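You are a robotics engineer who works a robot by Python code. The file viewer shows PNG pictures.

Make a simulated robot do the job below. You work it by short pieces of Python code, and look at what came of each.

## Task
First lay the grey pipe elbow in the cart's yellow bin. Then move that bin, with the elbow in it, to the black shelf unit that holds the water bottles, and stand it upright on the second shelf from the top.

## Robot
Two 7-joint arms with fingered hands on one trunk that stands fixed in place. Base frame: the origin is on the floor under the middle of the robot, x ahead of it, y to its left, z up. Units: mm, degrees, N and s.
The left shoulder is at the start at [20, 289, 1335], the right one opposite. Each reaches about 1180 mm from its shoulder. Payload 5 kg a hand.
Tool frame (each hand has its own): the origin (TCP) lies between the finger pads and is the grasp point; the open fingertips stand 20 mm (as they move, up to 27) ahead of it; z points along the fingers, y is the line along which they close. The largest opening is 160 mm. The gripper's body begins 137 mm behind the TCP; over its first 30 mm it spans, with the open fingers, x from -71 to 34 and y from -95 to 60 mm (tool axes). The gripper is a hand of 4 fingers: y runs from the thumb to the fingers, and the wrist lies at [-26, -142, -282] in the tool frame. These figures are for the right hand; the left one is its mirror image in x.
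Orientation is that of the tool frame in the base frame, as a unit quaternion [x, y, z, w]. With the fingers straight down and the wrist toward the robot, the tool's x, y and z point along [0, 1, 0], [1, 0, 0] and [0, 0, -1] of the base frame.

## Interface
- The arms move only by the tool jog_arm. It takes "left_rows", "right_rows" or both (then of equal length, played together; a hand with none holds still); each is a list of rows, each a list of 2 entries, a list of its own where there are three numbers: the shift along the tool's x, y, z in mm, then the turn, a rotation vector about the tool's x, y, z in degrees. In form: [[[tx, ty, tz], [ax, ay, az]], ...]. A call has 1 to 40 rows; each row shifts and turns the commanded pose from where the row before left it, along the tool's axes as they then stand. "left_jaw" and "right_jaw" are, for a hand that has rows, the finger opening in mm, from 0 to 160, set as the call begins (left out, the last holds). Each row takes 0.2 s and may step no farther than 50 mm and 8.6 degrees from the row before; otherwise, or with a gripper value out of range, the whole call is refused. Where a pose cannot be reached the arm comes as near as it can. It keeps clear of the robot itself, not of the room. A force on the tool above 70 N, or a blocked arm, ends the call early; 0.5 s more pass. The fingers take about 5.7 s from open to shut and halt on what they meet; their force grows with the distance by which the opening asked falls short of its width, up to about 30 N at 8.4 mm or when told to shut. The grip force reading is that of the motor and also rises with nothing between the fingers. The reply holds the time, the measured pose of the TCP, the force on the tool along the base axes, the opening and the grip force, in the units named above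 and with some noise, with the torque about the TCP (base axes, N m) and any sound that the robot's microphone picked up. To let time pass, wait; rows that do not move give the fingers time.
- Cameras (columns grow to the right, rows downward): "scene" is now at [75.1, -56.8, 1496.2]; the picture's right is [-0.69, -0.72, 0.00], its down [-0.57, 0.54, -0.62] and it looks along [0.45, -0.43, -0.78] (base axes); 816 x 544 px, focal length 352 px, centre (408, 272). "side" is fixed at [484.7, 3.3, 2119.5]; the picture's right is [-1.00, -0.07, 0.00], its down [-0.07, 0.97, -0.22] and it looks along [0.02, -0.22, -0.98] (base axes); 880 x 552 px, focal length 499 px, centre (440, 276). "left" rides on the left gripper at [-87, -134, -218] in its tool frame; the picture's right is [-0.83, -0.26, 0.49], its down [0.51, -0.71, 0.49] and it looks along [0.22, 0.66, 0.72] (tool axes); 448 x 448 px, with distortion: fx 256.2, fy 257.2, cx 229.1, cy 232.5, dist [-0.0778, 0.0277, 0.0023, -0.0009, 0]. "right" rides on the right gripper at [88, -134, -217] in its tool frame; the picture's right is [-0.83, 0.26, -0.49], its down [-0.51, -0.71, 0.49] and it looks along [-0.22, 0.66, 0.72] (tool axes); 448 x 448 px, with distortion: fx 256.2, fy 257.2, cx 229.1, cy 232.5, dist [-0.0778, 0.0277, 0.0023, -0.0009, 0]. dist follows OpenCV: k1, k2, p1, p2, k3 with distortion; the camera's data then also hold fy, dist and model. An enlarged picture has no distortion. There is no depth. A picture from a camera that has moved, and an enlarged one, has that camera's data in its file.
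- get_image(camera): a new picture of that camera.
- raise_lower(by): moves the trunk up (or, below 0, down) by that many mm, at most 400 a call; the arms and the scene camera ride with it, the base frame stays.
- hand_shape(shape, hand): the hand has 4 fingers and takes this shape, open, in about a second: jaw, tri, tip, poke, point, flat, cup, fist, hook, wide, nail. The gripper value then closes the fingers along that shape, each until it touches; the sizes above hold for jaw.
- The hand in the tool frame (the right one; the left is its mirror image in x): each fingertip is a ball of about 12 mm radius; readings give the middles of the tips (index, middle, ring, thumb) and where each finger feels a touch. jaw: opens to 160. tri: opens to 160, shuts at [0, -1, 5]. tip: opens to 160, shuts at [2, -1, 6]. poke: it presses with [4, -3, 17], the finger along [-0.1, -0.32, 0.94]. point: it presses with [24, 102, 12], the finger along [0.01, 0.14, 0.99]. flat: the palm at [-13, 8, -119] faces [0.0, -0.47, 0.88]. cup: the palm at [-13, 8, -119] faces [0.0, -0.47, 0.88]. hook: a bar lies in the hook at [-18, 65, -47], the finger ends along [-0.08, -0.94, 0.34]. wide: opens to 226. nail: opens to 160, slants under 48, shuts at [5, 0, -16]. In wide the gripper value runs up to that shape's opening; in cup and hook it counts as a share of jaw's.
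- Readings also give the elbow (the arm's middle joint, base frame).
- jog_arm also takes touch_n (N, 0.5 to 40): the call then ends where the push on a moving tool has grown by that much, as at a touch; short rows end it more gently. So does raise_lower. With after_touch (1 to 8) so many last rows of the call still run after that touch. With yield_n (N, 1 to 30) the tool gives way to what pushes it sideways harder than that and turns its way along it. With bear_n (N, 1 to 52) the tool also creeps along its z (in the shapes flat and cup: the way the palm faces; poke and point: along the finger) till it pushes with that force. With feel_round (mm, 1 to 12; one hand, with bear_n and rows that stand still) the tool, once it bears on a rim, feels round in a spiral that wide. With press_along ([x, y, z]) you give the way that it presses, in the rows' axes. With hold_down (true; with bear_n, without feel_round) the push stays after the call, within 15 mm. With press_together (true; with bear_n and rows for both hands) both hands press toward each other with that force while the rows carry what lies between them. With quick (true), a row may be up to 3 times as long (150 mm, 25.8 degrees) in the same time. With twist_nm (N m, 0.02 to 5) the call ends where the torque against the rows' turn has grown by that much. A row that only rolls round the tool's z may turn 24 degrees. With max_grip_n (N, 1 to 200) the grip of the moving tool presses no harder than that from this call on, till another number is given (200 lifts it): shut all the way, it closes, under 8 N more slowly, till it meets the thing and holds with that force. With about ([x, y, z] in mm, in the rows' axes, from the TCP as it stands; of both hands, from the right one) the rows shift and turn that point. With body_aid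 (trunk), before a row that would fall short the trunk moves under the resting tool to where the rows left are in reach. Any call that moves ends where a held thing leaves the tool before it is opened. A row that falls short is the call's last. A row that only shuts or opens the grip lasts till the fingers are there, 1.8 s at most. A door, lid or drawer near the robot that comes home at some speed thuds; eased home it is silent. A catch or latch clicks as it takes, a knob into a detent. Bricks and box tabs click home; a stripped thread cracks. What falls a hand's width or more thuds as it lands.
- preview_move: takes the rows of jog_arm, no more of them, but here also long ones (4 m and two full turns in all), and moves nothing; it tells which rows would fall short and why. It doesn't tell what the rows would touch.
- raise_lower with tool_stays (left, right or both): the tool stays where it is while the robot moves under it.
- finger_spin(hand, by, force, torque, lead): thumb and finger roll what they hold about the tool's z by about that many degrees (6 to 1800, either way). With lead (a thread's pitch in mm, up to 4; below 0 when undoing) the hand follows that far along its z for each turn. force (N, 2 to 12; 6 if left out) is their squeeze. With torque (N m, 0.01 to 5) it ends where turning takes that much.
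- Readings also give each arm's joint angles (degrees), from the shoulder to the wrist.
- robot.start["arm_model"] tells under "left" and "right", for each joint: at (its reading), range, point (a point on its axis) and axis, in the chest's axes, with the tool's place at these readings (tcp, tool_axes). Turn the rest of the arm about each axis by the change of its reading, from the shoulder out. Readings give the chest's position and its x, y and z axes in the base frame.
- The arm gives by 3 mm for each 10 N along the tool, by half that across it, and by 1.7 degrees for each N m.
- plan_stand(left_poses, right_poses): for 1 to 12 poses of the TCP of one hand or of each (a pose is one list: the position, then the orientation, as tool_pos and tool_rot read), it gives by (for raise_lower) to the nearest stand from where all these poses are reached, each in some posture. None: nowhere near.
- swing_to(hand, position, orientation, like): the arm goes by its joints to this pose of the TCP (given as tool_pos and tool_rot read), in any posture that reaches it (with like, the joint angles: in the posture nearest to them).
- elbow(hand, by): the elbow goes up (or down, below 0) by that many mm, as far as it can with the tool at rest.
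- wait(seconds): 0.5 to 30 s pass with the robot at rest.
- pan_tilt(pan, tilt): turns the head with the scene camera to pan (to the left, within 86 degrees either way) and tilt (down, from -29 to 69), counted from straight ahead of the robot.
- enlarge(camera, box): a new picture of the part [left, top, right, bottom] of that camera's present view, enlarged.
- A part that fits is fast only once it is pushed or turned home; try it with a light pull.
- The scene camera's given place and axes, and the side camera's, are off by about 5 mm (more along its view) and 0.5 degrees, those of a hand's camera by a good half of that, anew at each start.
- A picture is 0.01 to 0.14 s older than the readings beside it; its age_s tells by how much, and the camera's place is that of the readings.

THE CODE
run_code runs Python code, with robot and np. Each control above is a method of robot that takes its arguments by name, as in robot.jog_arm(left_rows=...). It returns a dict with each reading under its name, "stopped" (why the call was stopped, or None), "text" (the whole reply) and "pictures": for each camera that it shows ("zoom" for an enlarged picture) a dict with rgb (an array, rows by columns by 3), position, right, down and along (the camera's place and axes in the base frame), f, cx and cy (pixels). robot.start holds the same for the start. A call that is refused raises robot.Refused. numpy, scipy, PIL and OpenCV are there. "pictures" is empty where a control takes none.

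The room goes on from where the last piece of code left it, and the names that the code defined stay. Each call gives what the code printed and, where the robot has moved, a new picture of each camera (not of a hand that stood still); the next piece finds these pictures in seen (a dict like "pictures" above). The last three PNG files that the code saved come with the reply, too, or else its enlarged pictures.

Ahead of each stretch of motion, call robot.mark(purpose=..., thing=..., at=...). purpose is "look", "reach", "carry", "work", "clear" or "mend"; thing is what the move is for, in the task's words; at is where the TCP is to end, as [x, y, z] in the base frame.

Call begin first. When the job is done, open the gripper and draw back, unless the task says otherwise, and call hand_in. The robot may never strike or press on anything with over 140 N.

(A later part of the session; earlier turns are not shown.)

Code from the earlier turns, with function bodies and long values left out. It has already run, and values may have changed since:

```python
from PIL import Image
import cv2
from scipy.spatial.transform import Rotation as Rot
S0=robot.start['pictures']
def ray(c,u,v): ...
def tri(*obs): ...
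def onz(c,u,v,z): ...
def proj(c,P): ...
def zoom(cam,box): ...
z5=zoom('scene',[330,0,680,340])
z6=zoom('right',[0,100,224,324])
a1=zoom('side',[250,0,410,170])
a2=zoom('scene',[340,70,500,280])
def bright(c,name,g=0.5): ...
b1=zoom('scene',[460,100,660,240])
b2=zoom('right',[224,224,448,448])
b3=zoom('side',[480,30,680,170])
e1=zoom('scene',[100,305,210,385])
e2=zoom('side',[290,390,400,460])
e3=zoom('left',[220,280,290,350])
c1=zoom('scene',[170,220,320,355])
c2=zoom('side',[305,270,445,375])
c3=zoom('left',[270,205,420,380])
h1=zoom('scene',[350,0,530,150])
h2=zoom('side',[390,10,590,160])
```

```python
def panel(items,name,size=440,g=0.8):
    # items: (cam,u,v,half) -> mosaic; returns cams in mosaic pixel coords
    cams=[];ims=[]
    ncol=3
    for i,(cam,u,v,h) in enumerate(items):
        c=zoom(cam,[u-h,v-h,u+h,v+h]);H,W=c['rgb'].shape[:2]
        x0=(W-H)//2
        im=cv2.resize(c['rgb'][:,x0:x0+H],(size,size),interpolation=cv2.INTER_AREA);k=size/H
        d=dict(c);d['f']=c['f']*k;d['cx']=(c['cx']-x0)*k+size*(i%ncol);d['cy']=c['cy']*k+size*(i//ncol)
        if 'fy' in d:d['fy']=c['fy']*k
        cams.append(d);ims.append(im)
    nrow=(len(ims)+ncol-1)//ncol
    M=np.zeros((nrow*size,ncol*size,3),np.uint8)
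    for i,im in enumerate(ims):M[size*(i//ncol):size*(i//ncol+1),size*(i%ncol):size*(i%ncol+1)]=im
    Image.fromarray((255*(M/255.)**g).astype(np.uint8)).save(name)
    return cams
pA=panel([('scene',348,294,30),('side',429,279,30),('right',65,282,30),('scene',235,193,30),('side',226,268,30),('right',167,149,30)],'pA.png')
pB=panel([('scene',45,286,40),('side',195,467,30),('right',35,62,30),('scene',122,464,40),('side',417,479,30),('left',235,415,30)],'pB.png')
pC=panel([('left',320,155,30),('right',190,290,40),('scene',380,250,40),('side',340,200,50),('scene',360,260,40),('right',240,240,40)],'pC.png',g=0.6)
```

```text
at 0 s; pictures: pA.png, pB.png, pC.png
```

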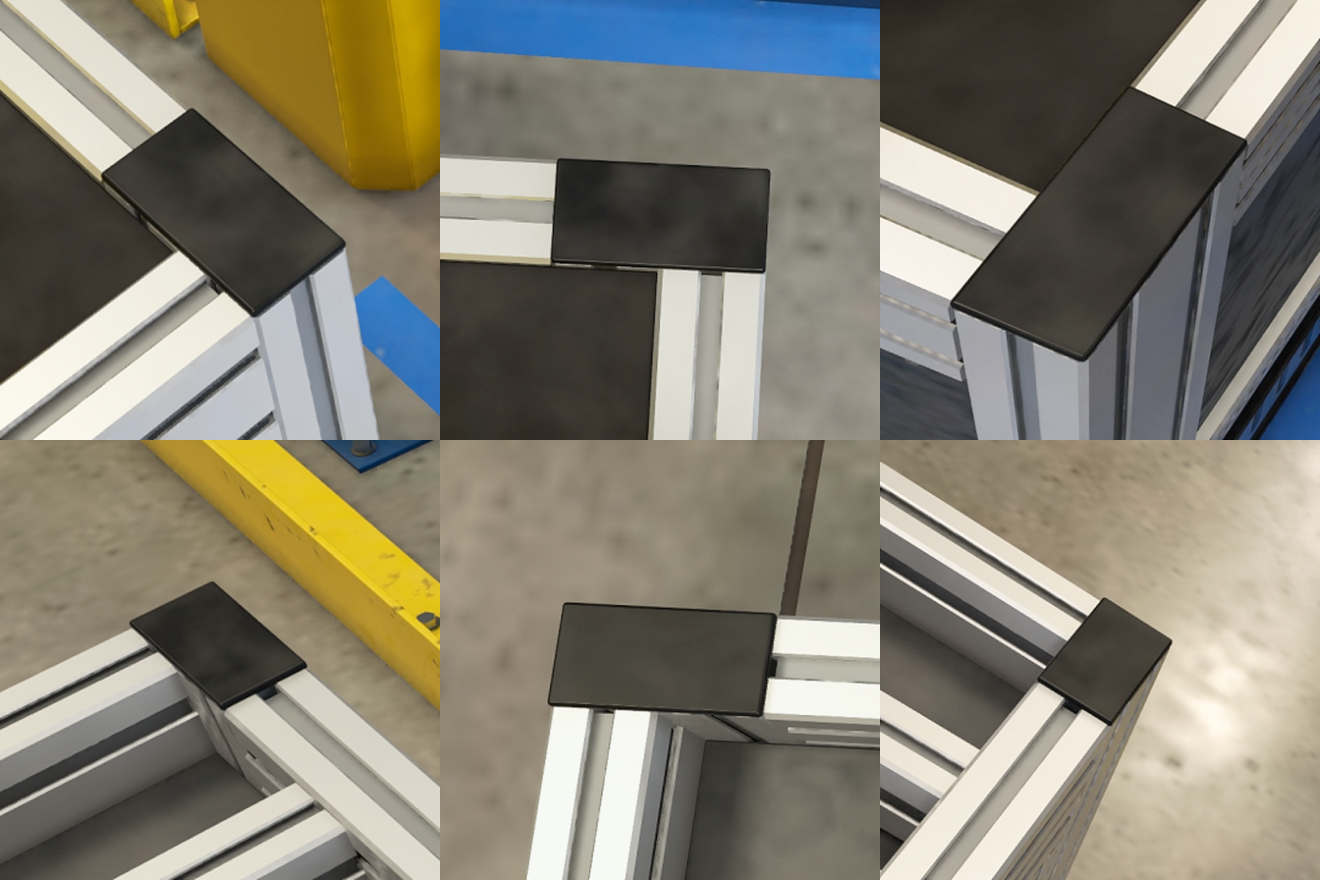

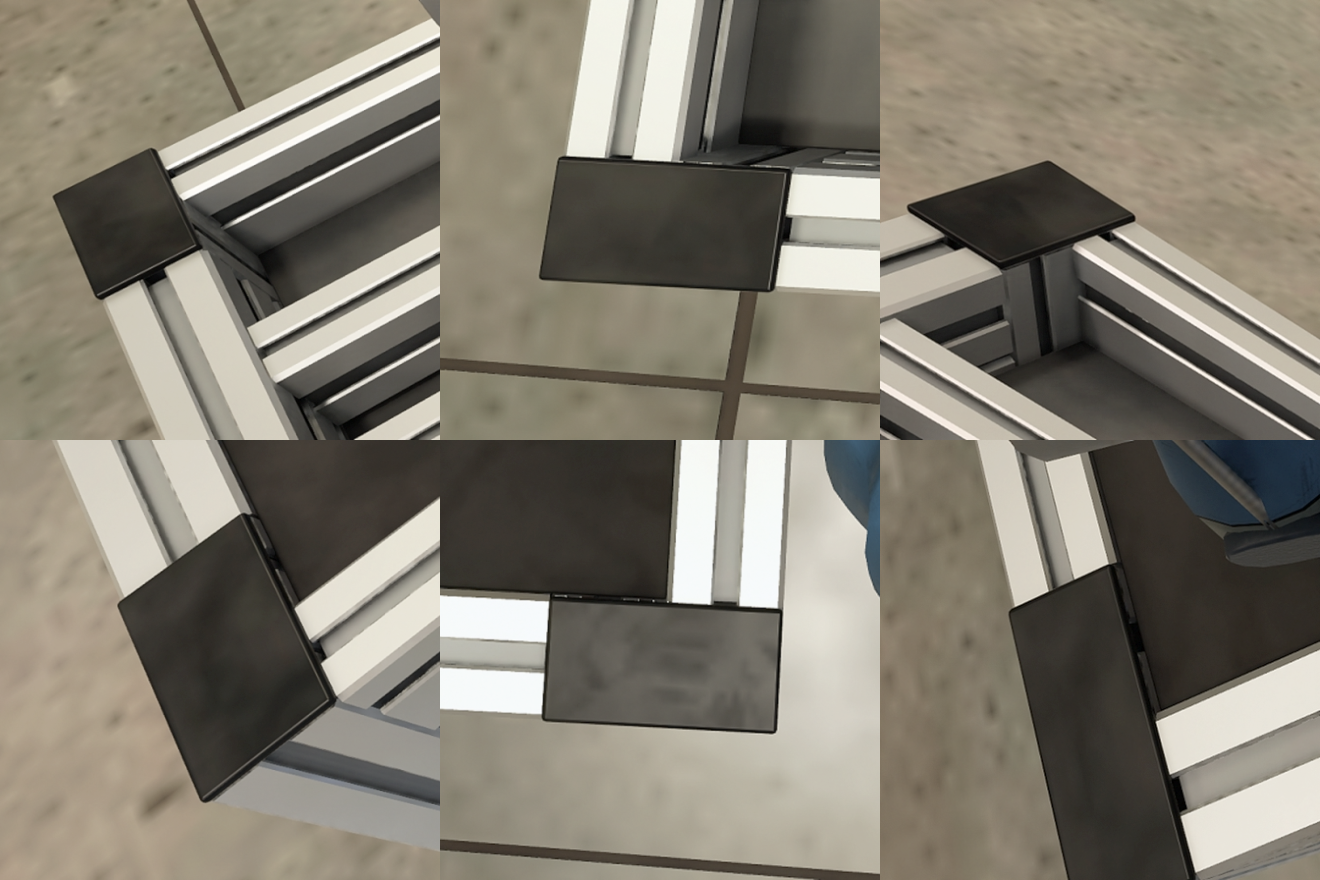

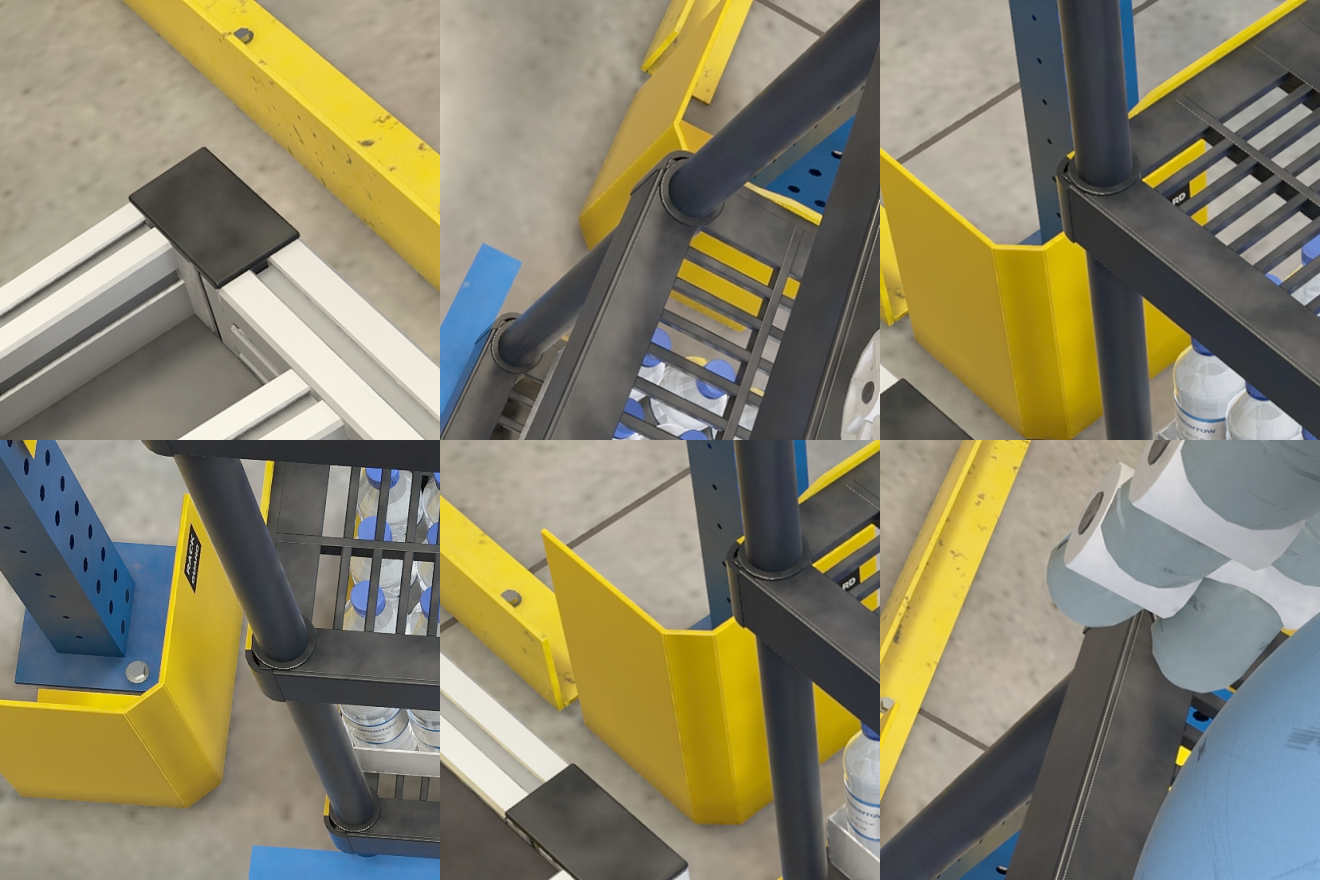

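```python
from scipy.optimize import least_squares
def camname(c):
    for k,v in S0.items():
        if np.linalg.norm(v['position']-c['position'])<5: return k
pts={
'n1':[(pA[0],191,109),(pA[1],558,158),(pA[2],1246,140)],
'n2':[(pA[0],346,242),(pA[1],770,169),(pA[2],1087,358)],
'n3':[(pA[0],254,314),(pA[1],766,271),(pA[2],951,302)],
'n4':[(pA[0],102,175),(pA[1],552,262),(pA[2],1131,87)],
'f1':[(pA[3],212,582),(pA[4],564,602),(pA[5],1172,641),(pC[0],204,147)],
'f2':[(pA[3],306,663),(pA[4],776,613),(pA[5],1112,722),(pC[0],299,235)],
'f3':[(pA[3],223,706),(pA[4],763,715),(pA[5],1038,678),(pC[0],218,286)],
'f4':[(pA[3],130,622),(pA[4],548,705),(pA[5],1104,598),(pC[0],129,196)],
'l1':[(pB[0],53,196),(pB[1],540,279),(pB[2],1049,161)],
'l2':[(pB[0],154,148),(pB[1],559,157),(pB[2],1135,217)],
'l3':[(pB[0],200,246),(pB[1],790,170),(pB[2],1003,264)],
'l4':[(pB[0],98,297),(pB[1],773,291),(pB[2],907,207)],
'm1':[(pB[3],118,604),(pB[4],543,720),(pB[5],1009,610)],
'm2':[(pB[3],245,514),(pB[4],550,597),(pB[5],1113,564)],
'm3':[(pB[3],333,700),(pB[4],782,610)],
'm4':[(pB[3],202,800),(pB[4],776,733)],
'binA':[(c1,366,37),(c2,161,193),(c3,185,29),(z6,189,109)],
'binB':[(c1,577,41),(c2,372,30),(c3,360,48),(z6,212,192)],
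'binfloorBL':[(c1,440,191),(c2,246,250),(c3,211,111)],
'binFR':[(c1,463,487),(c2,716,475),(c3,267,423)],
'guard1':[(pC[4],666,634),(pC[3],125,713),(pC[1],676,122)],
'guard2':[(pC[4],713,635),(pC[3],163,685)],
'tape1':[(pA[0],382,277),(pC[3],253,845),(pC[1],484,243)],
'post3':[(pC[2],1105,171),(pC[3],283,642),(pC[1],693,191)],
'screw1':[(b1,197,214),(b2,160,325)],
'screw2':[(b1,255,243),(b2,157,380)],
'screw3':[(b1,317,274),(b2,154,442)],
'thumbcap':[(h1,467,289),(h2,467,451)],
'thumbip':[(h1,499,421),(h2,486,486)],
'idx1':[(h1,233,252),(h2,200,459)],
'idx2':[(h1,224,327),(h2,178,487)],
}
names=['scene','side','left','right']
def corr(c,x):
    d=dict(c);R=Rot.from_rotvec(np.radians(x[3:])).as_matrix()
    d['position']=c['position']+x[:3]
    for k in('right','down','along'):d[k]=R@c[k]
    return d
keys=list(pts);P0=np.array([tri(*pts[k])[0] for k in keys])
def res(x,verbose=False):
    cx={n:x[6*i:6*i+6] for i,n in enumerate(names)};P=x[25:].reshape(-1,3);r=[]
    for n in names:
        s=1 if n in('scene','side') else .6
        r+=list(cx[n][:3]/(4*s))+list(cx[n][3:]/(.4*s))
    for k,p in zip(keys,P):
        for c,u,v in pts[k]:
            e=proj(corr(c,cx[camname(c)]),p)[0]-[u,v];r+=list(e/1.5)
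            if verbose and np.abs(e).max()>2:print(k,camname(c),e.round(1))
        if len(k)==2:r.append((p[2]-x[24])/.5)
        if k=='tape1':r.append((p[2]-1)/1.)
    return np.array(r)
sol=least_squares(res,np.r_[np.zeros(24),780,P0.ravel()],loss='soft_l1');res(sol.x,True)
CX={n:sol.x[6*i:6*i+6] for i,n in enumerate(names)}
for n in names:print(n,CX[n].round(2))
PP=dict(zip(keys,sol.x[25:].reshape(-1,3)))
for k in keys:print(k,PP[k].round(1))
def C(c):return corr(c,CX[camname(c)])
```

```text
binFR side [ 0.7 -2.6]
tape1 side [0.2 2. ]
tape1 right [36.8 16.3]
scene [-1.94 -2.01 -2.39  0.16 -0.56 -0.34]
side [-1.93 -0.79  4.2  -0.29  0.21 -0.04]
left [-1.06  0.79  1.27  0.04  0.05 -0.01]
right [ 5.87  0.17 -2.73  0.17  0.26 -0.07]
n1 [ 568.8 -312.9  800.1]
n2 [ 490.2 -315.3  800.1]
n3 [ 488.9 -276.2  800.3]
n4 [ 567.8 -274.6  799.9]
f1 [1123.3 -301.   800. ]
f2 [1044.  -302.8  800.1]
f3 [1042.5 -264.2  800.2]
f4 [1122.3 -262.3  800.1]
l1 [1110.8  252.2  800.1]
l2 [1111.6  213.   800. ]
l3 [1032.7  211.2  800. ]
l4 [1031.4  250.1  800.1]
m1 [556.8 239.7 800.1]
m2 [557.4 200.5 799.9]
m3 [478.7 199.  800.1]
m4 [478.1 237.8 800.2]
binA [ 780.7 -177.5  917.2]
binB [ 691.6 -262.7  917.6]
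binfloorBL [ 763.1 -169.5  798.9]
binFR [514.  -71.9 870.2]
guard1 [1002.3 -647.7  270.5]
guard2 [ 970.8 -674.3  273.5]
tape1 [ 930.5 -609.2    1.1]
post3 [ 818.3 -629.7  516. ]
screw1 [ 494.2 -832.5  945.6]
screw2 [ 444.6 -829.9  947.6]
screw3 [ 395.9 -830.5  947. ]
thumbcap [ 407.2 -478.7 1270.5]
thumbip [ 391.  -488.4 1218.8]
idx1 [ 544.4 -477.1 1246.5]
idx2 [ 557.7 -480.9 1207.5]
at 0 s; pictures: none, as the robot has not moved
```

```python
def T(*obs):return tri(*[(C(c),u,v) for c,u,v in obs])
def Z(c,u,v,z):return onz(C(c),u,v,z)
print('elbow mouth centre',T((e1,533,284),(e3,324,307)))
print('inner corner',T((e1,325,267),(e3,175,248),(e2,450,290)))
print('bin inner top BL',T((c1,366,61),(c2,198,217),(c3,189,49)))
print('bin inner top BR',T((c1,556,64),(c2,386,67),(c3,341,69)))
print('side top front R',T((c1,445,380),(c3,267,364),(c2,667,418)))
print('side top front L',T((c1,213,377),(c3,98,292)))
print('ledge front L',T((c1,198,369),(c3,90,287)))
print('ledge front R',T((c1,463,386),(c3,284,368),(c2,677,409)))
print('front lip L',T((c1,238,483),(c3,104,347)))
print('floor front L',Z(c3,143,317,798), 'floor front R',Z(c2,655,428,798))
print('foot R front',T((c1,536,485),(c3,293,375)),'foot R back',T((c1,621,194),(c3,353,137)))
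print('slot L top',T((c1,313,207),(c2,328,380),(c3,152,159)))
print('2nd post',T((a1,432,440),(a2,282,178)))
print('gusset top',T((b1,206,143),(b2,210,311)))
for z in (940,945):
    print('z',z)
    print('far front post',Z(a1,432,440,z),Z(a2,282,178,z))
    print('near front post',Z(b3,640,492,z))
    print('far back post',Z(a2,494,70,z))
    print('front edge side',Z(a1,425,462,z),Z(a1,870,485,z),Z(b3,0,483,z),Z(b3,650,529,z))
    print('front edge scene',Z(a2,275,194,z),Z(a2,790,505,z))
    print('front edge right',Z(pC[5],1140,612,z),Z(pC[5],1040,878,z))
    print('back edge scene',Z(b1,240,74,z),Z(b1,640,243,z))
    print('bracket',Z(b1,158,209,z),Z(b1,648,454,z))
for z in (1360,1370):
    print('top post',z,Z(a1,266,35,z),Z(a1,250,82,z),Z(a1,878,122,z))
for z in (1300,1310,1320):print('top under edge',Z(a1,283,157,z),Z(a1,840,192,z),Z(z5,370,25,z),Z(z5,612,97,z))
```

```text
elbow mouth centre (array([664.5,  62.6, 818.5]), [0.0, 0.0])
inner corner (array([703.2, 104.2, 832.1]), [0.7, 0.4, 0.3])
bin inner top BL (array([ 761.7, -168.4,  917.6]), [0.6, 0.7, 1.3])
bin inner top BR (array([ 683.4, -244. ,  918.4]), [0.3, 1.2, 1.2])
side top front R (array([537. , -92.5, 918.2]), [1.3, 0.6, 0.8])
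side top front L (array([620. , -15.1, 914.3]), [0.1, 0.1])
ledge front L (array([623.6, -12.3, 920.4]), [0.1, 0.1])
ledge front R (array([532.9, -98.2, 911.7]), [0.5, 1.4, 1.7])
front lip L (array([596.6,   6.3, 866.6]), [0.3, 0.3])
floor front L [622.5 -22.3 798. ] floor front R [548.4 -95.7 798. ]
foot R front (array([ 542.3, -103.6,  792.2]), [0.2, 0.2]) foot R back (array([ 681.3, -250.4,  797.4]), [0.1, 0.1])
slot L top (array([696.1, -98.2, 904.8]), [0.4, 0.5, 0.7])
2nd post (array([ 816. , -625.1,  943.1]), [3.5, 3.5])
gusset top (array([ 524.3, -879.8,  967.8]), [2.0, 2.0])
z 940
far front post [ 817.9 -623.2  940. ] [ 820.4 -632.6  940. ]
near front post [  30.8 -628.6  940. ]
far back post [ 822.5 -992.8  940. ]
front edge side [ 821.1 -603.6  940. ] [ 465.4 -610.7  940. ] [ 449.4 -603.   940. ] [  24.5 -602.7  940. ]
front edge scene [ 801.3 -606.3  940. ] [ 177.7 -609.6  940. ]
front edge right [ 803.5 -605.2  940. ] [ 644.2 -596.6  940. ]
back edge scene [  589.7 -1022.6   940. ] [  264.9 -1027.1   940. ]
bracket [ 521.7 -825.8  940. ] [ 165.3 -826.7  940. ]
z 945
far front post [ 816.5 -620.5  945. ] [ 813.6 -627.4  945. ]
near front post [  32.7 -625.9  945. ]
far back post [ 815.7 -984.4  945. ]
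front edge side [ 819.7 -601.   945. ] [ 465.5 -608.1  945. ] [ 449.6 -600.5  945. ] [  26.5 -600.2  945. ]
front edge scene [ 794.7 -601.3  945. ] [ 176.8 -604.6  945. ]
front edge right [ 798.6 -603.2  945. ] [ 641.1 -594.7  945. ]
back edge scene [  585.  -1013.9   945. ] [  263.2 -1018.4   945. ]
bracket [ 517.6 -818.9  945. ] [ 164.5 -819.7  945. ]
top post 1360 [ 820.6 -637.5 1360. ] [ 824.9 -607.  1360. ] [ 481.  -608.3 1360. ]
top post 1370 [ 816.2 -629.1 1370. ] [ 820.4 -599.  1370. ] [ 481.1 -600.4 1370. ]
top under edge [ 825.  -606.1 1300. ] [ 499.9 -607.9 1300. ] [ 493.8 -637.7 1300. ] [ 234.1 -634.  1300. ]
top under edge [ 820.9 -598.7 1310. ] [ 499.7 -600.4 1310. ] [ 472.1 -607.8 1310. ] [ 225.8 -604.3 1310. ]
top under edge [ 816.7 -591.3 1320. ] [ 499.5 -593.  1320. ] [ 450.4 -578.  1320. ] [ 217.5 -574.6 1320. ]
at 0 s; pictures: none, as the robot has not moved
```

```python
zc=818.5
print('leg A silhouettes e3',Z(e3,245,237,zc),Z(e3,318,236,zc),Z(e3,250,374,zc),Z(e3,326,378,zc))
print('leg A e1',Z(e1,420,236,zc),Z(e1,513,209,zc),Z(e1,455,385,zc),Z(e1,555,358,zc))
print('leg B e3',Z(e3,105,115,zc),Z(e3,99,178,zc),Z(e3,223,125,zc),Z(e3,220,190,zc))
print('leg B e2',Z(e2,244,313,zc),Z(e2,318,359,zc),Z(e2,385,390,zc),Z(e2,445,405,zc),Z(e2,525,380,zc),Z(e2,593,283,zc))
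```

```text
leg A silhouettes e3 [700.6  81.5 818.5] [688.5  54.9 818.5] [654.8  97.4 818.5] [642.3  71.2 818.5]
leg A e1 [706.2  81.5 818.5] [695.2  56.7 818.5] [647.4  92.7 818.5] [635.   67.5 818.5]
leg B e3 [772.9 120.2 818.5] [749.5 130.9 818.5] [744.8  74.2 818.5] [721.5  84.5 818.5]
leg B e2 [769.8 117.3 818.5] [744.7 129.4 818.5] [722.4 137.2 818.5] [703.  140.3 818.5] [678.6 130.9 818.5] [660.4 100.  818.5]
at 0 s; pictures: none, as the robot has not moved
```

```python
from scipy.spatial.transform import Slerp
from scipy.interpolate import PchipInterpolator, CubicSpline
last=robot.start
def Rdown(phi,tilt=0.,pitch=0.):
    # y along heading phi; tilt about tool y; pitch about tool x
    p=np.radians(phi);y=np.array([np.cos(p),np.sin(p),0]);z=np.array([0,0,-1.]);x=np.cross(y,z)
    return Rot.from_matrix(np.c_[x,y,z])*Rot.from_rotvec([0,tilt,0],degrees=True)*Rot.from_rotvec([pitch,0,0],degrees=True)
def pose(h,r=None):
    r=r or last
    return np.array(r[h+'_tool_pos'],float),Rot.from_quat(r[h+'_tool_rot'])
def rows_from(poses):
    rows=[]
    for (p0,R0),(p1,R1) in zip(poses[:-1],poses[1:]):
        rows.append([R0.inv().apply(p1-p0).round(3).tolist(),(R0.inv()*R1).as_rotvec(degrees=True).round(3).tolist()])
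    return rows
def path(wps,step=40.,ang=7.,blend=40.,n=None,ease=True):
    # dense polyline with rounded corners, resampled with eased speed
    P=[];Q=[]
    for (p0,R0),(p1,R1) in zip(wps[:-1],wps[1:]):
        p0=np.array(p0,float);p1=np.array(p1,float)
        m=max(2,int(max(np.linalg.norm(p1-p0),np.degrees((R0.inv()*R1).magnitude())*step/ang)))
        t=np.arange(m)/m;sl=Slerp([0,1],Rot.concatenate([R0,R1]))
        P+=list(p0+np.outer(t,p1-p0));Q+=list(sl(t).as_quat())
    P.append(np.array(wps[-1][0],float));Q.append(wps[-1][1].as_quat())
    P=np.array(P);Q=np.array(Q)
    for i in range(1,len(Q)):
        if Q[i]@Q[i-1]<0:Q[i]*=-1
    X=np.c_[P,Q];k=int(min(blend,len(X)-2))
    if len(wps)>2 and k>0:
        E=np.r_[2*X[0]-X[k:0:-1],X,2*X[-1]-X[-2:-k-2:-1]]
        X=np.stack([np.convolve(E[:,j],np.ones(2*k+1)/(2*k+1),'valid') for j in range(7)],1)
    L=len(X)-1
    if n is None:n=int(np.ceil(L/step))+(2 if ease else 0)
    w=np.ones(n)
    if ease and n>=4:w[0]=w[-1]=.33;w[1]=w[-2]=.7
    s=np.r_[0,np.cumsum(w)]/w.sum()*L
    Y=np.stack([np.interp(s,np.arange(L+1),X[:,j]) for j in range(7)],1)
    return [(y[:3],Rot.from_quat(y[3:])) for y in Y]
def show(r,hs=('left','right')):
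    global last
    last=r
    print('t',r['t'],'stopped',r['stopped'],'chest',r.get('chest position'))
    for h in hs:
        print({k[len(h)+1:]:v for k,v in r.items() if k.startswith(h+'_')})
K=np.array([694.5,125.4,819.]);dA=np.array([-.423,-.906,0]);dB=np.array([.906,-.423,0])
yaw=-46.3;U=np.array([np.cos(np.radians(yaw)),np.sin(np.radians(yaw)),0]);V=np.array([-U[1],U[0],0])
BACK=np.array([722.5,-206.2,0]);EZ=np.array([0,0,1.])
Pg=K+45*dB+4*EZ;Rg=Rdown(65)
Pb=BACK-100*U-20*V+826*EZ;Rb=Rdown(yaw)
ps=path([pose('left'),(Pg+110*EZ,Rg),(Pg,Rg)])
r=robot.preview_move(left_rows=rows_from(ps));print(len(ps),r['text'])
r=robot.preview_move(left_rows=rows_from([pose('left'),(Pg+110*EZ,Rg),(Pg,Rg),(Pg+150*EZ,Rg),(Pb+150*EZ,Rb),(Pb,Rb)]));print(r)
```

```text
16 every row is in reach
left fingertips at the last pose, as now bent (base frame): [[783.0, 185.0, 820.0], [756.0, 198.0, 819.0], [730.0, 211.0, 825.0], [695.0, 23.0, 823.0]]
{'stopped': None, 'text': 'every row is in reach\nleft fingertips at the last pose, as now bent (base frame): [[693.0, -221.0, 824.0], [715.0, -201.0, 823.0], [737.0, -182.0, 829.0], [574.0, -80.0, 825.0]]', 'every row is in reach': '', 'left fingertips at the last pose, as now bent (base frame)': [[693.0, -221.0, 824.0], [715.0, -201.0, 823.0], [737.0, -182.0, 829.0], [574.0, -80.0, 825.0]], 'pictures': {}}
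at 0 s; pictures: scene, side
```

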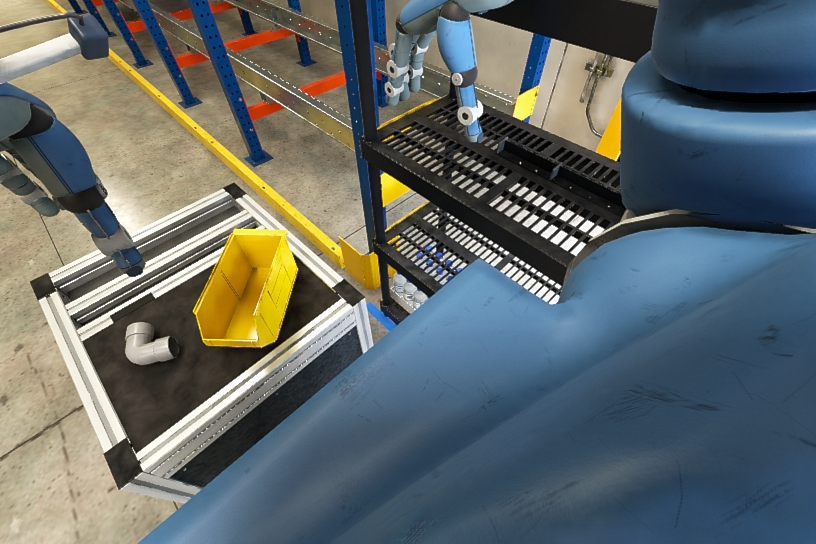

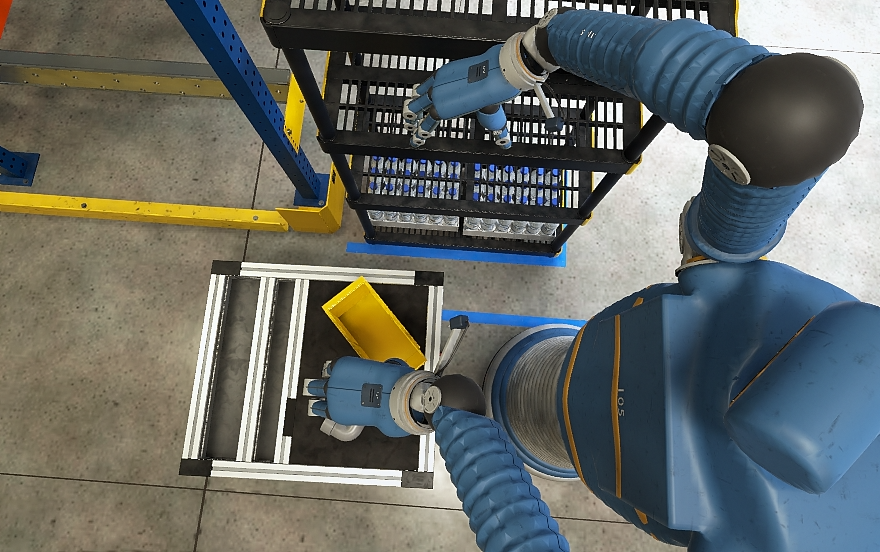

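```python
robot.mark(purpose='reach',thing='grey pipe elbow',at=Pg.round(0).tolist())
r=robot.hand_shape(shape='tri',hand='left');show(r,['left'])
ps=path([pose('left'),(Pg+130*EZ,Rg),(Pg+65*EZ,Rg)])
r=robot.jog_arm(left_rows=rows_from(ps),left_jaw=80);show(r)
```

```text
t 0.9 stopped None chest [7.8, -2.8, 1333.2]
{'tool_pos': [599.8, -6.3, 1170.5], 'tool_rot': [0.708, 0.707, 0.0, -0.002], 'wrist_force': [0.1, 1.2, -0.1], 'ft_torque': [0.01, -0.01, -0.03], 'finger_gap': 157.7, 'gripper_force': 0.1, 'shape': 'tri', 'fingertips': [[-14.5, 90.9, 5.5], [16.4, 92.3, 6.4], [45.2, -10.8, -84.1], [0.0, -93.2, 2.6]], 'joint angles': [149.3, 4.2, 43.3, 115.2, 95.2, 41.2, -81.0], 'elbow': [267.4, 294.6, 1706.5]}
t 4.8 stopped None chest [9.9, -3.2, 1333.6]
{'tool_pos': [737.1, 107.1, 886.6], 'tool_rot': [0.215, 0.977, -0.002, 0.0], 'wrist_force': [-0.8, -0.4, -0.2], 'ft_torque': [-0.02, -0.02, 0.0], 'finger_gap': 79.0, 'gripper_force': 0.0, 'shape': 'tri', 'fingertips': [[-14.7, 52.2, 5.8], [15.4, 52.0, 7.5], [45.2, -10.7, -87.4], [-0.2, -53.9, 5.0]], 'joint angles': [112.5, -10.9, 26.5, 78.7, 107.7, 61.6, -41.8], 'elbow': [430.3, 188.8, 1474.7]}
{'tool_pos': [474.7, -506.2, 1192.0], 'tool_rot': [0.707, 0.707, 0.0, -0.001], 'wrist_force': [1.0, 0.1, -0.3], 'ft_torque': [-0.01, 0.01, 0.0], 'finger_gap': 159.5, 'gripper_force': 0.0, 'shape': 'jaw', 'fingertips': [[10.9, 91.7, 5.2], [-19.0, 91.6, 5.8], [-47.5, 93.2, 0.0], [0.3, -92.6, 2.5]], 'joint angles': [159.6, -9.9, -50.0, 132.5, -95.6, 45.2, 71.4], 'elbow': [196.0, -239.5, 1745.2]}
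at 5 s; pictures: scene, left, side
```

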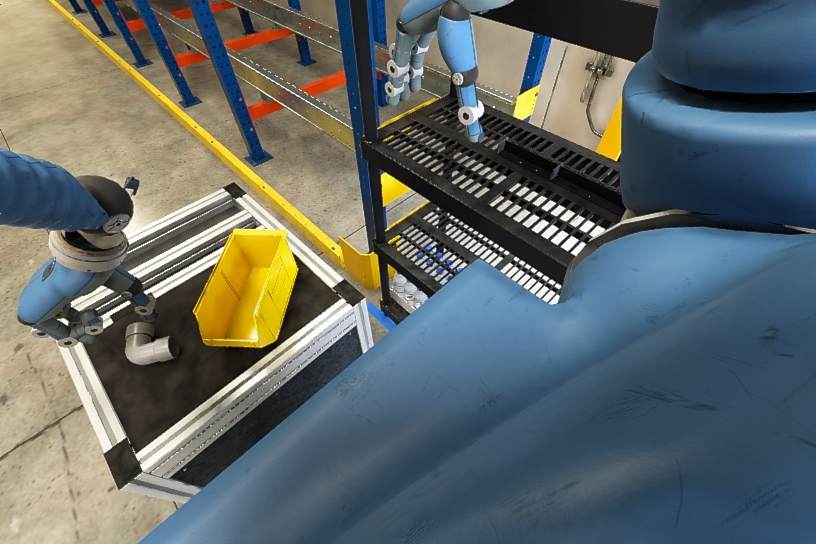

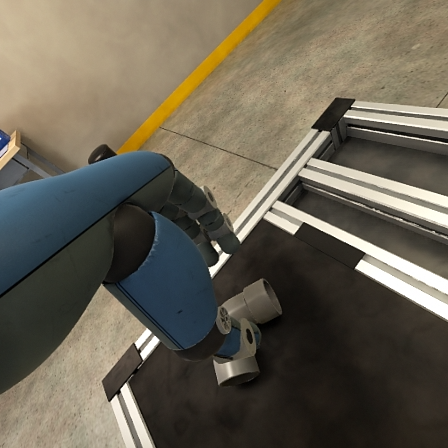

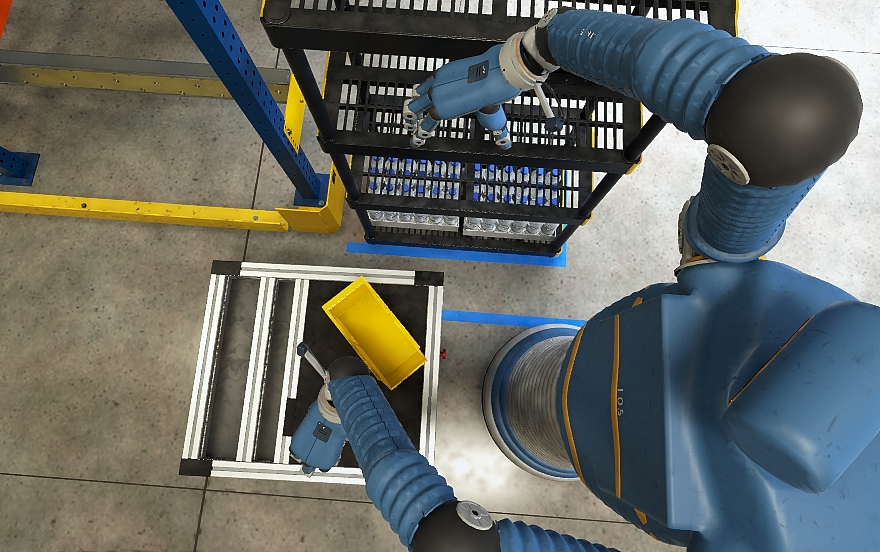

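```python
def circ(c,ax,r,n=48):
    ax=ax/np.linalg.norm(ax);a=np.cross(ax,[0.01,0.02,1.]);a/=np.linalg.norm(a);b=np.cross(ax,a);t=np.linspace(0,2*np.pi,n)
    return c+r*(np.outer(np.cos(t),a)+np.outer(np.sin(t),b))
def draw(c,lines,name,k=2,g=.8,balls=()):
    im=cv2.resize((255*(c['rgb']/255.)**g).astype(np.uint8),None,fx=k,fy=k,interpolation=cv2.INTER_CUBIC)
    for L in lines:
        cv2.polylines(im,[(proj(c,L)*k*16).astype(np.int32)],False,(255,0,0),1,cv2.LINE_AA,4)
    for p,rr in balls:
        uv=proj(c,p)[0]*k;d=(p-c['position'])@c['along']
        cv2.circle(im,(int(uv[0]),int(uv[1])),int(rr*c['f']*k/d),(0,255,0),1,cv2.LINE_AA)
    Image.fromarray(im).save(name)
def elbow_lines(K,dA,dB):
    return [circ(K+s*d,d,24.5) for d in(dA,dB) for s in(41,70)]
def tips(h):
    p,R=pose(h);return [(p+R.apply(t),12) for t in last[h+'_fingertips']]
g1=zoom('left',[170,230,330,390]);draw(g1,elbow_lines(K,dA,dB),'g1.png',balls=tips('left'))
g2=corr(zoom('scene',[10,250,200,380]),CX['scene']);draw(g2,elbow_lines(K,dA,dB),'g2.png',k=1.5,balls=tips('left'))
g3=corr(zoom('side',[290,270,470,400]),CX['side']);draw(g3,[],'g3.png',k=1.5)
```

```text
at 5 s; pictures: g1.png, g2.png, g3.png
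```

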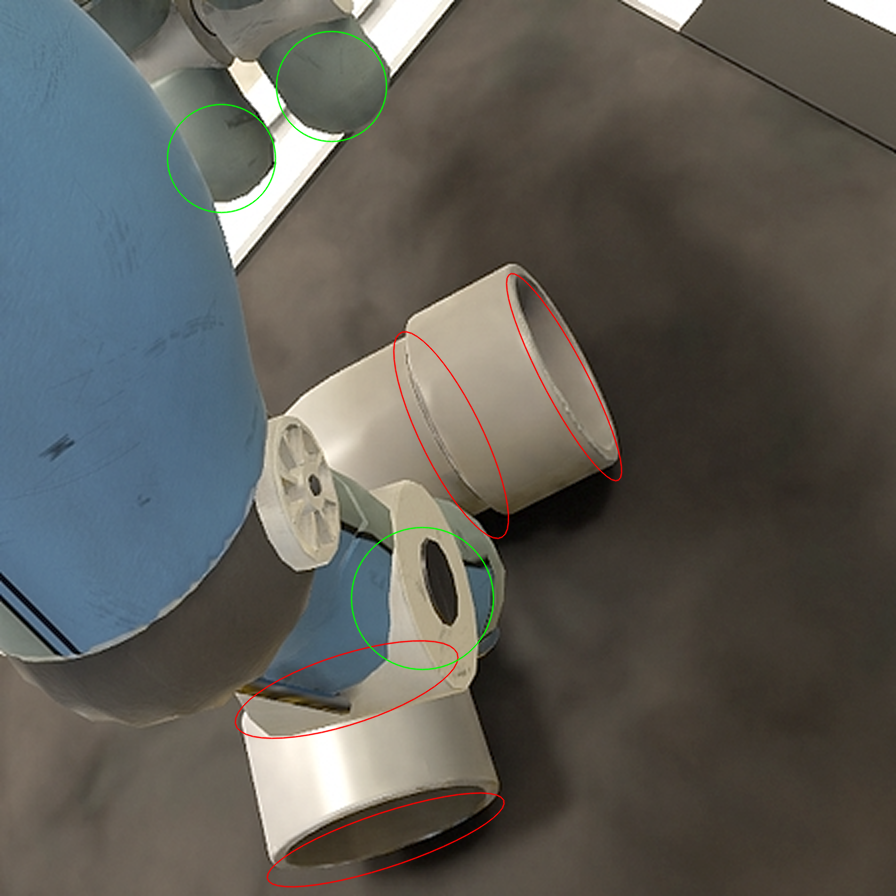

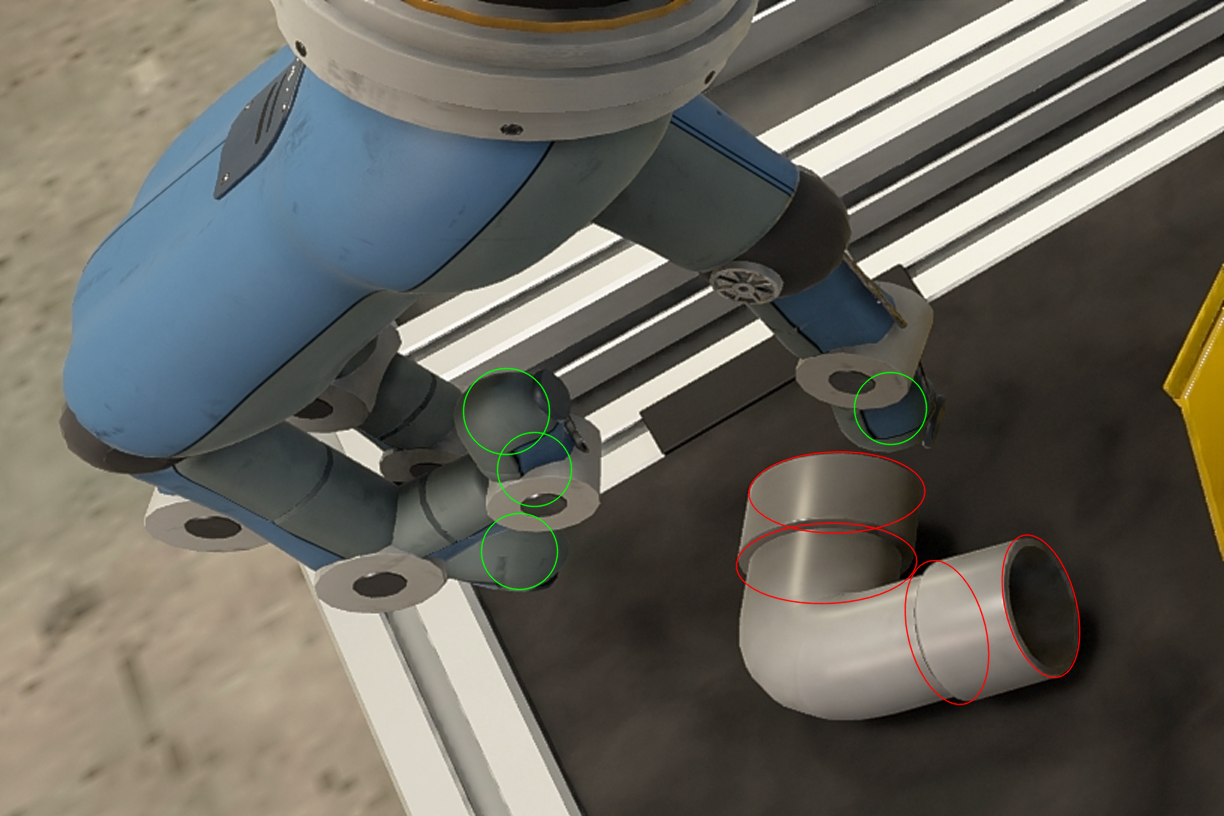

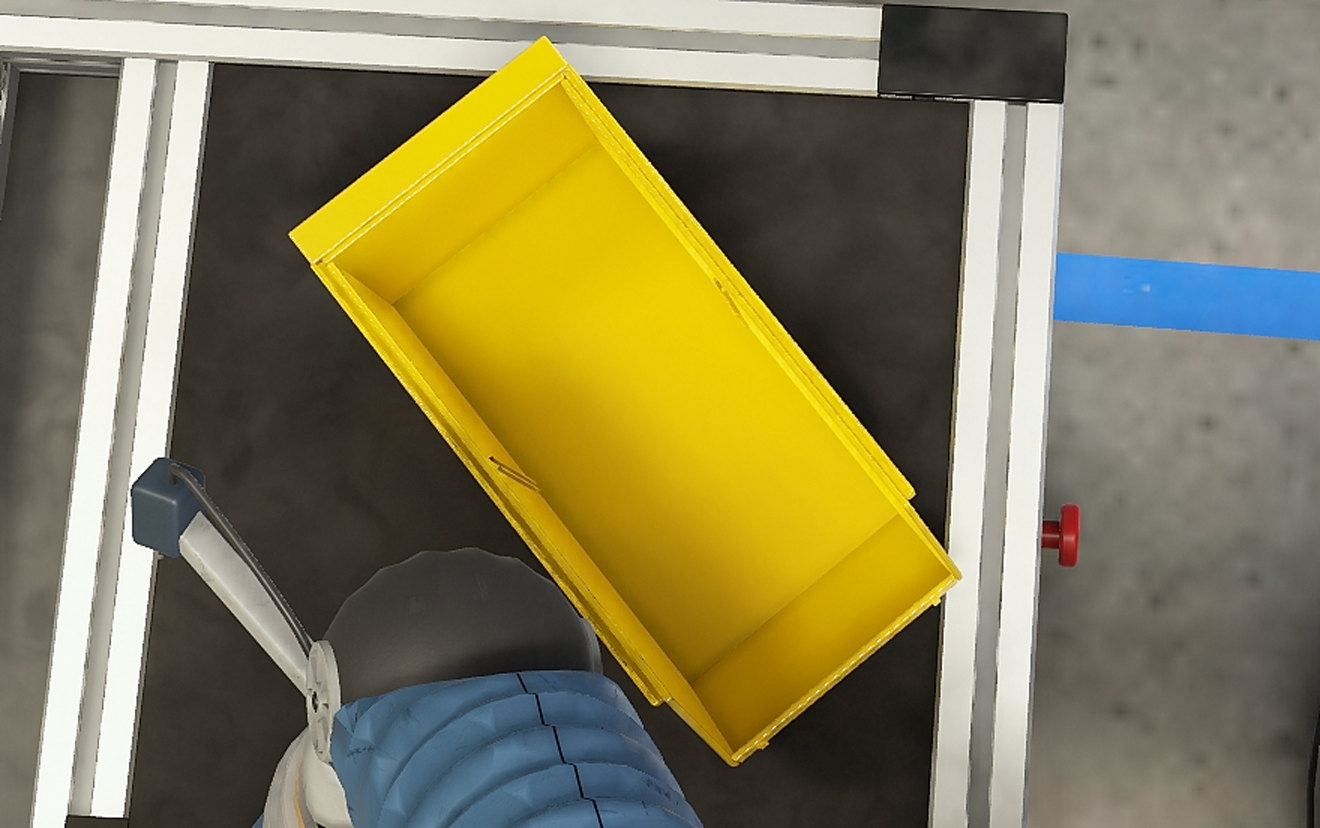

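```python
p,R=pose('left')
ps=path([(p,R),(np.array([736.3,107.4,824.]),R)],step=25)
r=robot.jog_arm(left_rows=rows_from(ps),left_jaw=70);show(r,['left'])
ZR=[[0,0,0],[0,0,0]]
if r['stopped'] is None:
    r=robot.jog_arm(left_rows=[ZR],left_jaw=0,max_grip_n=15);show(r,['left']);print(r['text'])
```

```text
t 6.1 stopped None chest [10.0, -3.2, 1333.6]
{'tool_pos': [735.4, 108.3, 826.2], 'tool_rot': [0.215, 0.977, -0.002, -0.001], 'wrist_force': [-0.7, -0.5, 0.4], 'ft_torque': [0.01, -0.03, -0.04], 'finger_gap': 69.6, 'gripper_force': 0.1, 'shape': 'tri', 'fingertips': [[-15.3, 47.1, 5.8], [16.3, 46.5, 6.0], [45.2, -10.7, -87.4], [0.5, -49.5, 4.0]], 'joint angles': [106.1, -12.1, 24.6, 75.0, 105.1, 60.0, -39.5], 'elbow': [446.2, 182.0, 1422.4]}
t 8.5 stopped None chest [10.0, -3.2, 1333.6]
{'tool_pos': [735.6, 108.2, 826.6], 'tool_rot': [0.215, 0.977, -0.001, 0.001], 'wrist_force': [-0.5, 0.8, 0.1], 'mean force': [-0.05, 0.07, 0.27], 'ft_torque': [0.01, -0.03, 0.0], 'finger_gap': 40.2, 'gripper_force': 15.2, 'shape': 'tri', 'fingertips': [[-15.2, 30.8, 6.2], [15.2, 29.1, 5.9], [45.0, -10.0, -95.8], [0.7, -36.2, 4.0]], 'touch': [[-15.0, 21.4, 6.1], [14.7, 19.2, 7.4], None, [0.2, -24.8, 5.0]], 'joint angles': [106.2, -12.1, 24.5, 75.0, 105.0, 59.9, -39.3], 'elbow': [446.5, 183.2, 1424.4]}
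t: 8.5
left_tool_pos: [735.6, 108.2, 826.6]
left_tool_rot: [0.215, 0.977, -0.001, 0.001]
left_wrist_force: [-0.5, 0.8, 0.1]
left_mean force: [-0.05, 0.07, 0.27]
left_ft_torque: [0.01, -0.03, 0.0]
left_finger_gap: 40.2
left_gripper_force: 15.2
left_shape: tri
left_fingertips: [[-15.2, 30.8, 6.2], [15.2, 29.1, 5.9], [45.0, -10.0, -95.8], [0.7, -36.2, 4.0]]
left_touch: [[-15.0, 21.4, 6.1], [14.7, 19.2, 7.4], -, [0.2, -24.8, 5.0]]
left_joint angles: [106.2, -12.1, 24.5, 75.0, 105.0, 59.9, -39.3]
left_elbow: [446.5, 183.2, 1424.4]
right_tool_pos: [474.7, -506.2, 1192.0]
right_tool_rot: [0.707, 0.707, 0.0, -0.001]
right_wrist_force: [-0.3, 0.5, 0.3]
right_mean force: [0.06, -0.24, -0.03]
right_ft_torque: [0.03, 0.01, -0.03]
right_finger_gap: 159.5
right_gripper_force: 0.0
right_shape: jaw
right_fingertips: [[10.9, 91.7, 5.2], [-19.0, 91.6, 5.8], [-47.5, 93.2, 0.0], [0.3, -92.6, 2.5]]
right_joint angles: [159.6, -9.9, -50.0, 132.5, -95.6, 45.2, 71.4]
right_elbow: [196.0, -239.5, 1745.2]
left joints allow a turn about the tool's z of: [190.0, -60.0]
trunk travel left (down, up): [-337.0, 353.0]
chest position: [10.0, -3.2, 1333.6]
chest axes: [[1.0, 0.0, -0.007], [0.0, 1.0, 0.0021], [0.007, -0.0021, 1.0]]
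head pan, tilt: [-43.8, 51.4]
at 9 s; pictures: scene, left, side
```

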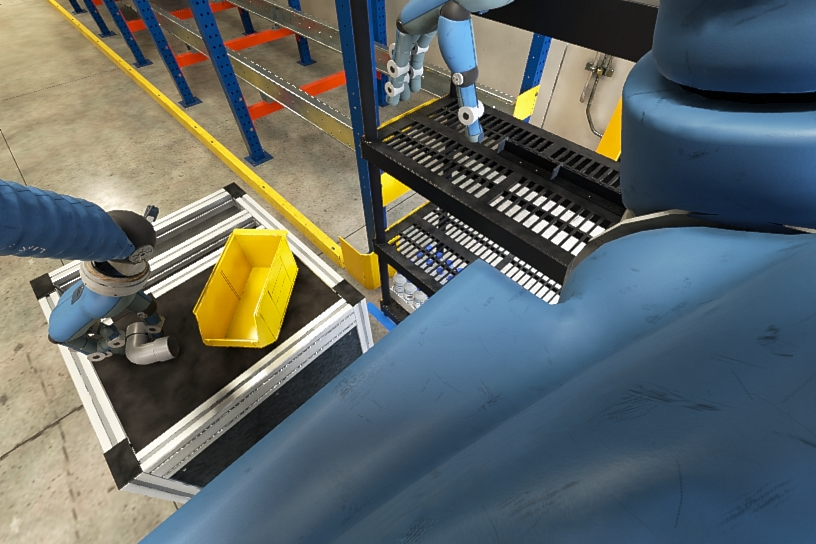

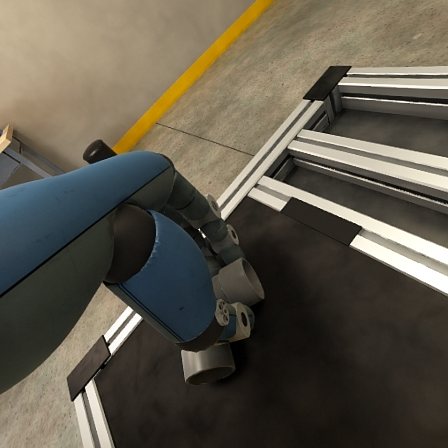

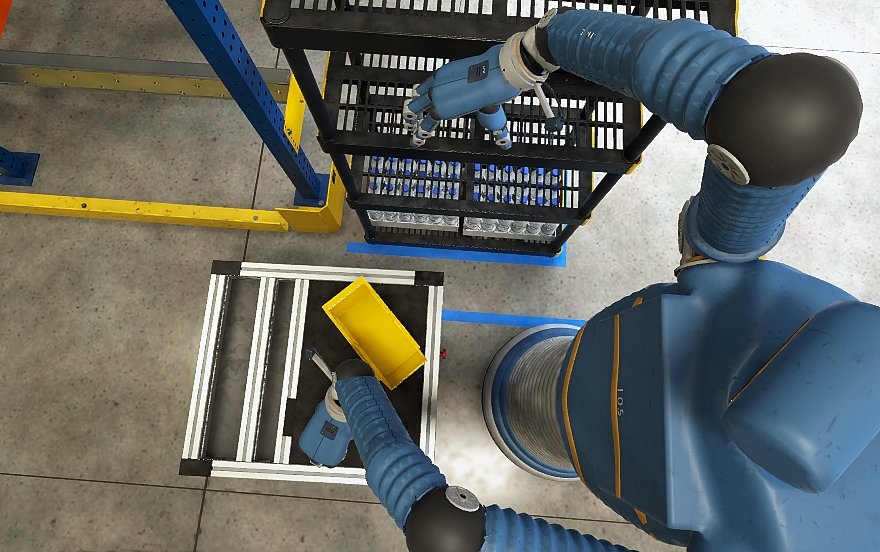

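```python
Pb=BACK-105*U-20*V+830*EZ
robot.mark(purpose='carry',thing='grey pipe elbow',at=Pb.round(0).tolist())
p,R=pose('left')
ps=path([(p,R),(p+50*EZ,R),(np.r_[p[:2]+[-10,-15],1000],Rdown(35)),(Pb+180*EZ,Rb),(Pb+135*EZ,Rb)],step=42,ang=7.5,blend=30)
rows=rows_from(ps);print(len(rows),robot.preview_move(left_rows=rows)['text'])
r=robot.jog_arm(left_rows=rows);show(r,['left'])
```

```text
20 every row is in reach
left fingertips at the last pose, as now bent (base frame): [[645.0, -178.0, 959.0], [665.0, -156.0, 959.0], [659.0, -106.0, 1061.0], [609.0, -119.0, 961.0]]
t 10.4 stopped stopped in row 8 (left hand): the held thing left the tool; the commanded pose is now the measured one chest [8.6, -2.8, 1333.6]
{'tool_pos': [719.9, 76.0, 997.3], 'tool_rot': [0.495, 0.869, 0.001, 0.001], 'wrist_force': [-0.2, 0.3, 0.2], 'ft_torque': [0.0, 0.0, -0.01], 'finger_gap': 22.6, 'gripper_force': 0.0, 'shape': 'tri', 'fingertips': [[-16.3, 23.9, 6.1], [16.2, 19.4, 6.4], [44.6, -11.0, -86.7], [0.0, -24.1, 3.7]], 'joint angles': [128.8, -5.1, 30.0, 98.2, 91.4, 47.2, -56.2], 'elbow': [388.7, 231.7, 1589.5]}
at 11 s; pictures: scene, left, side
```

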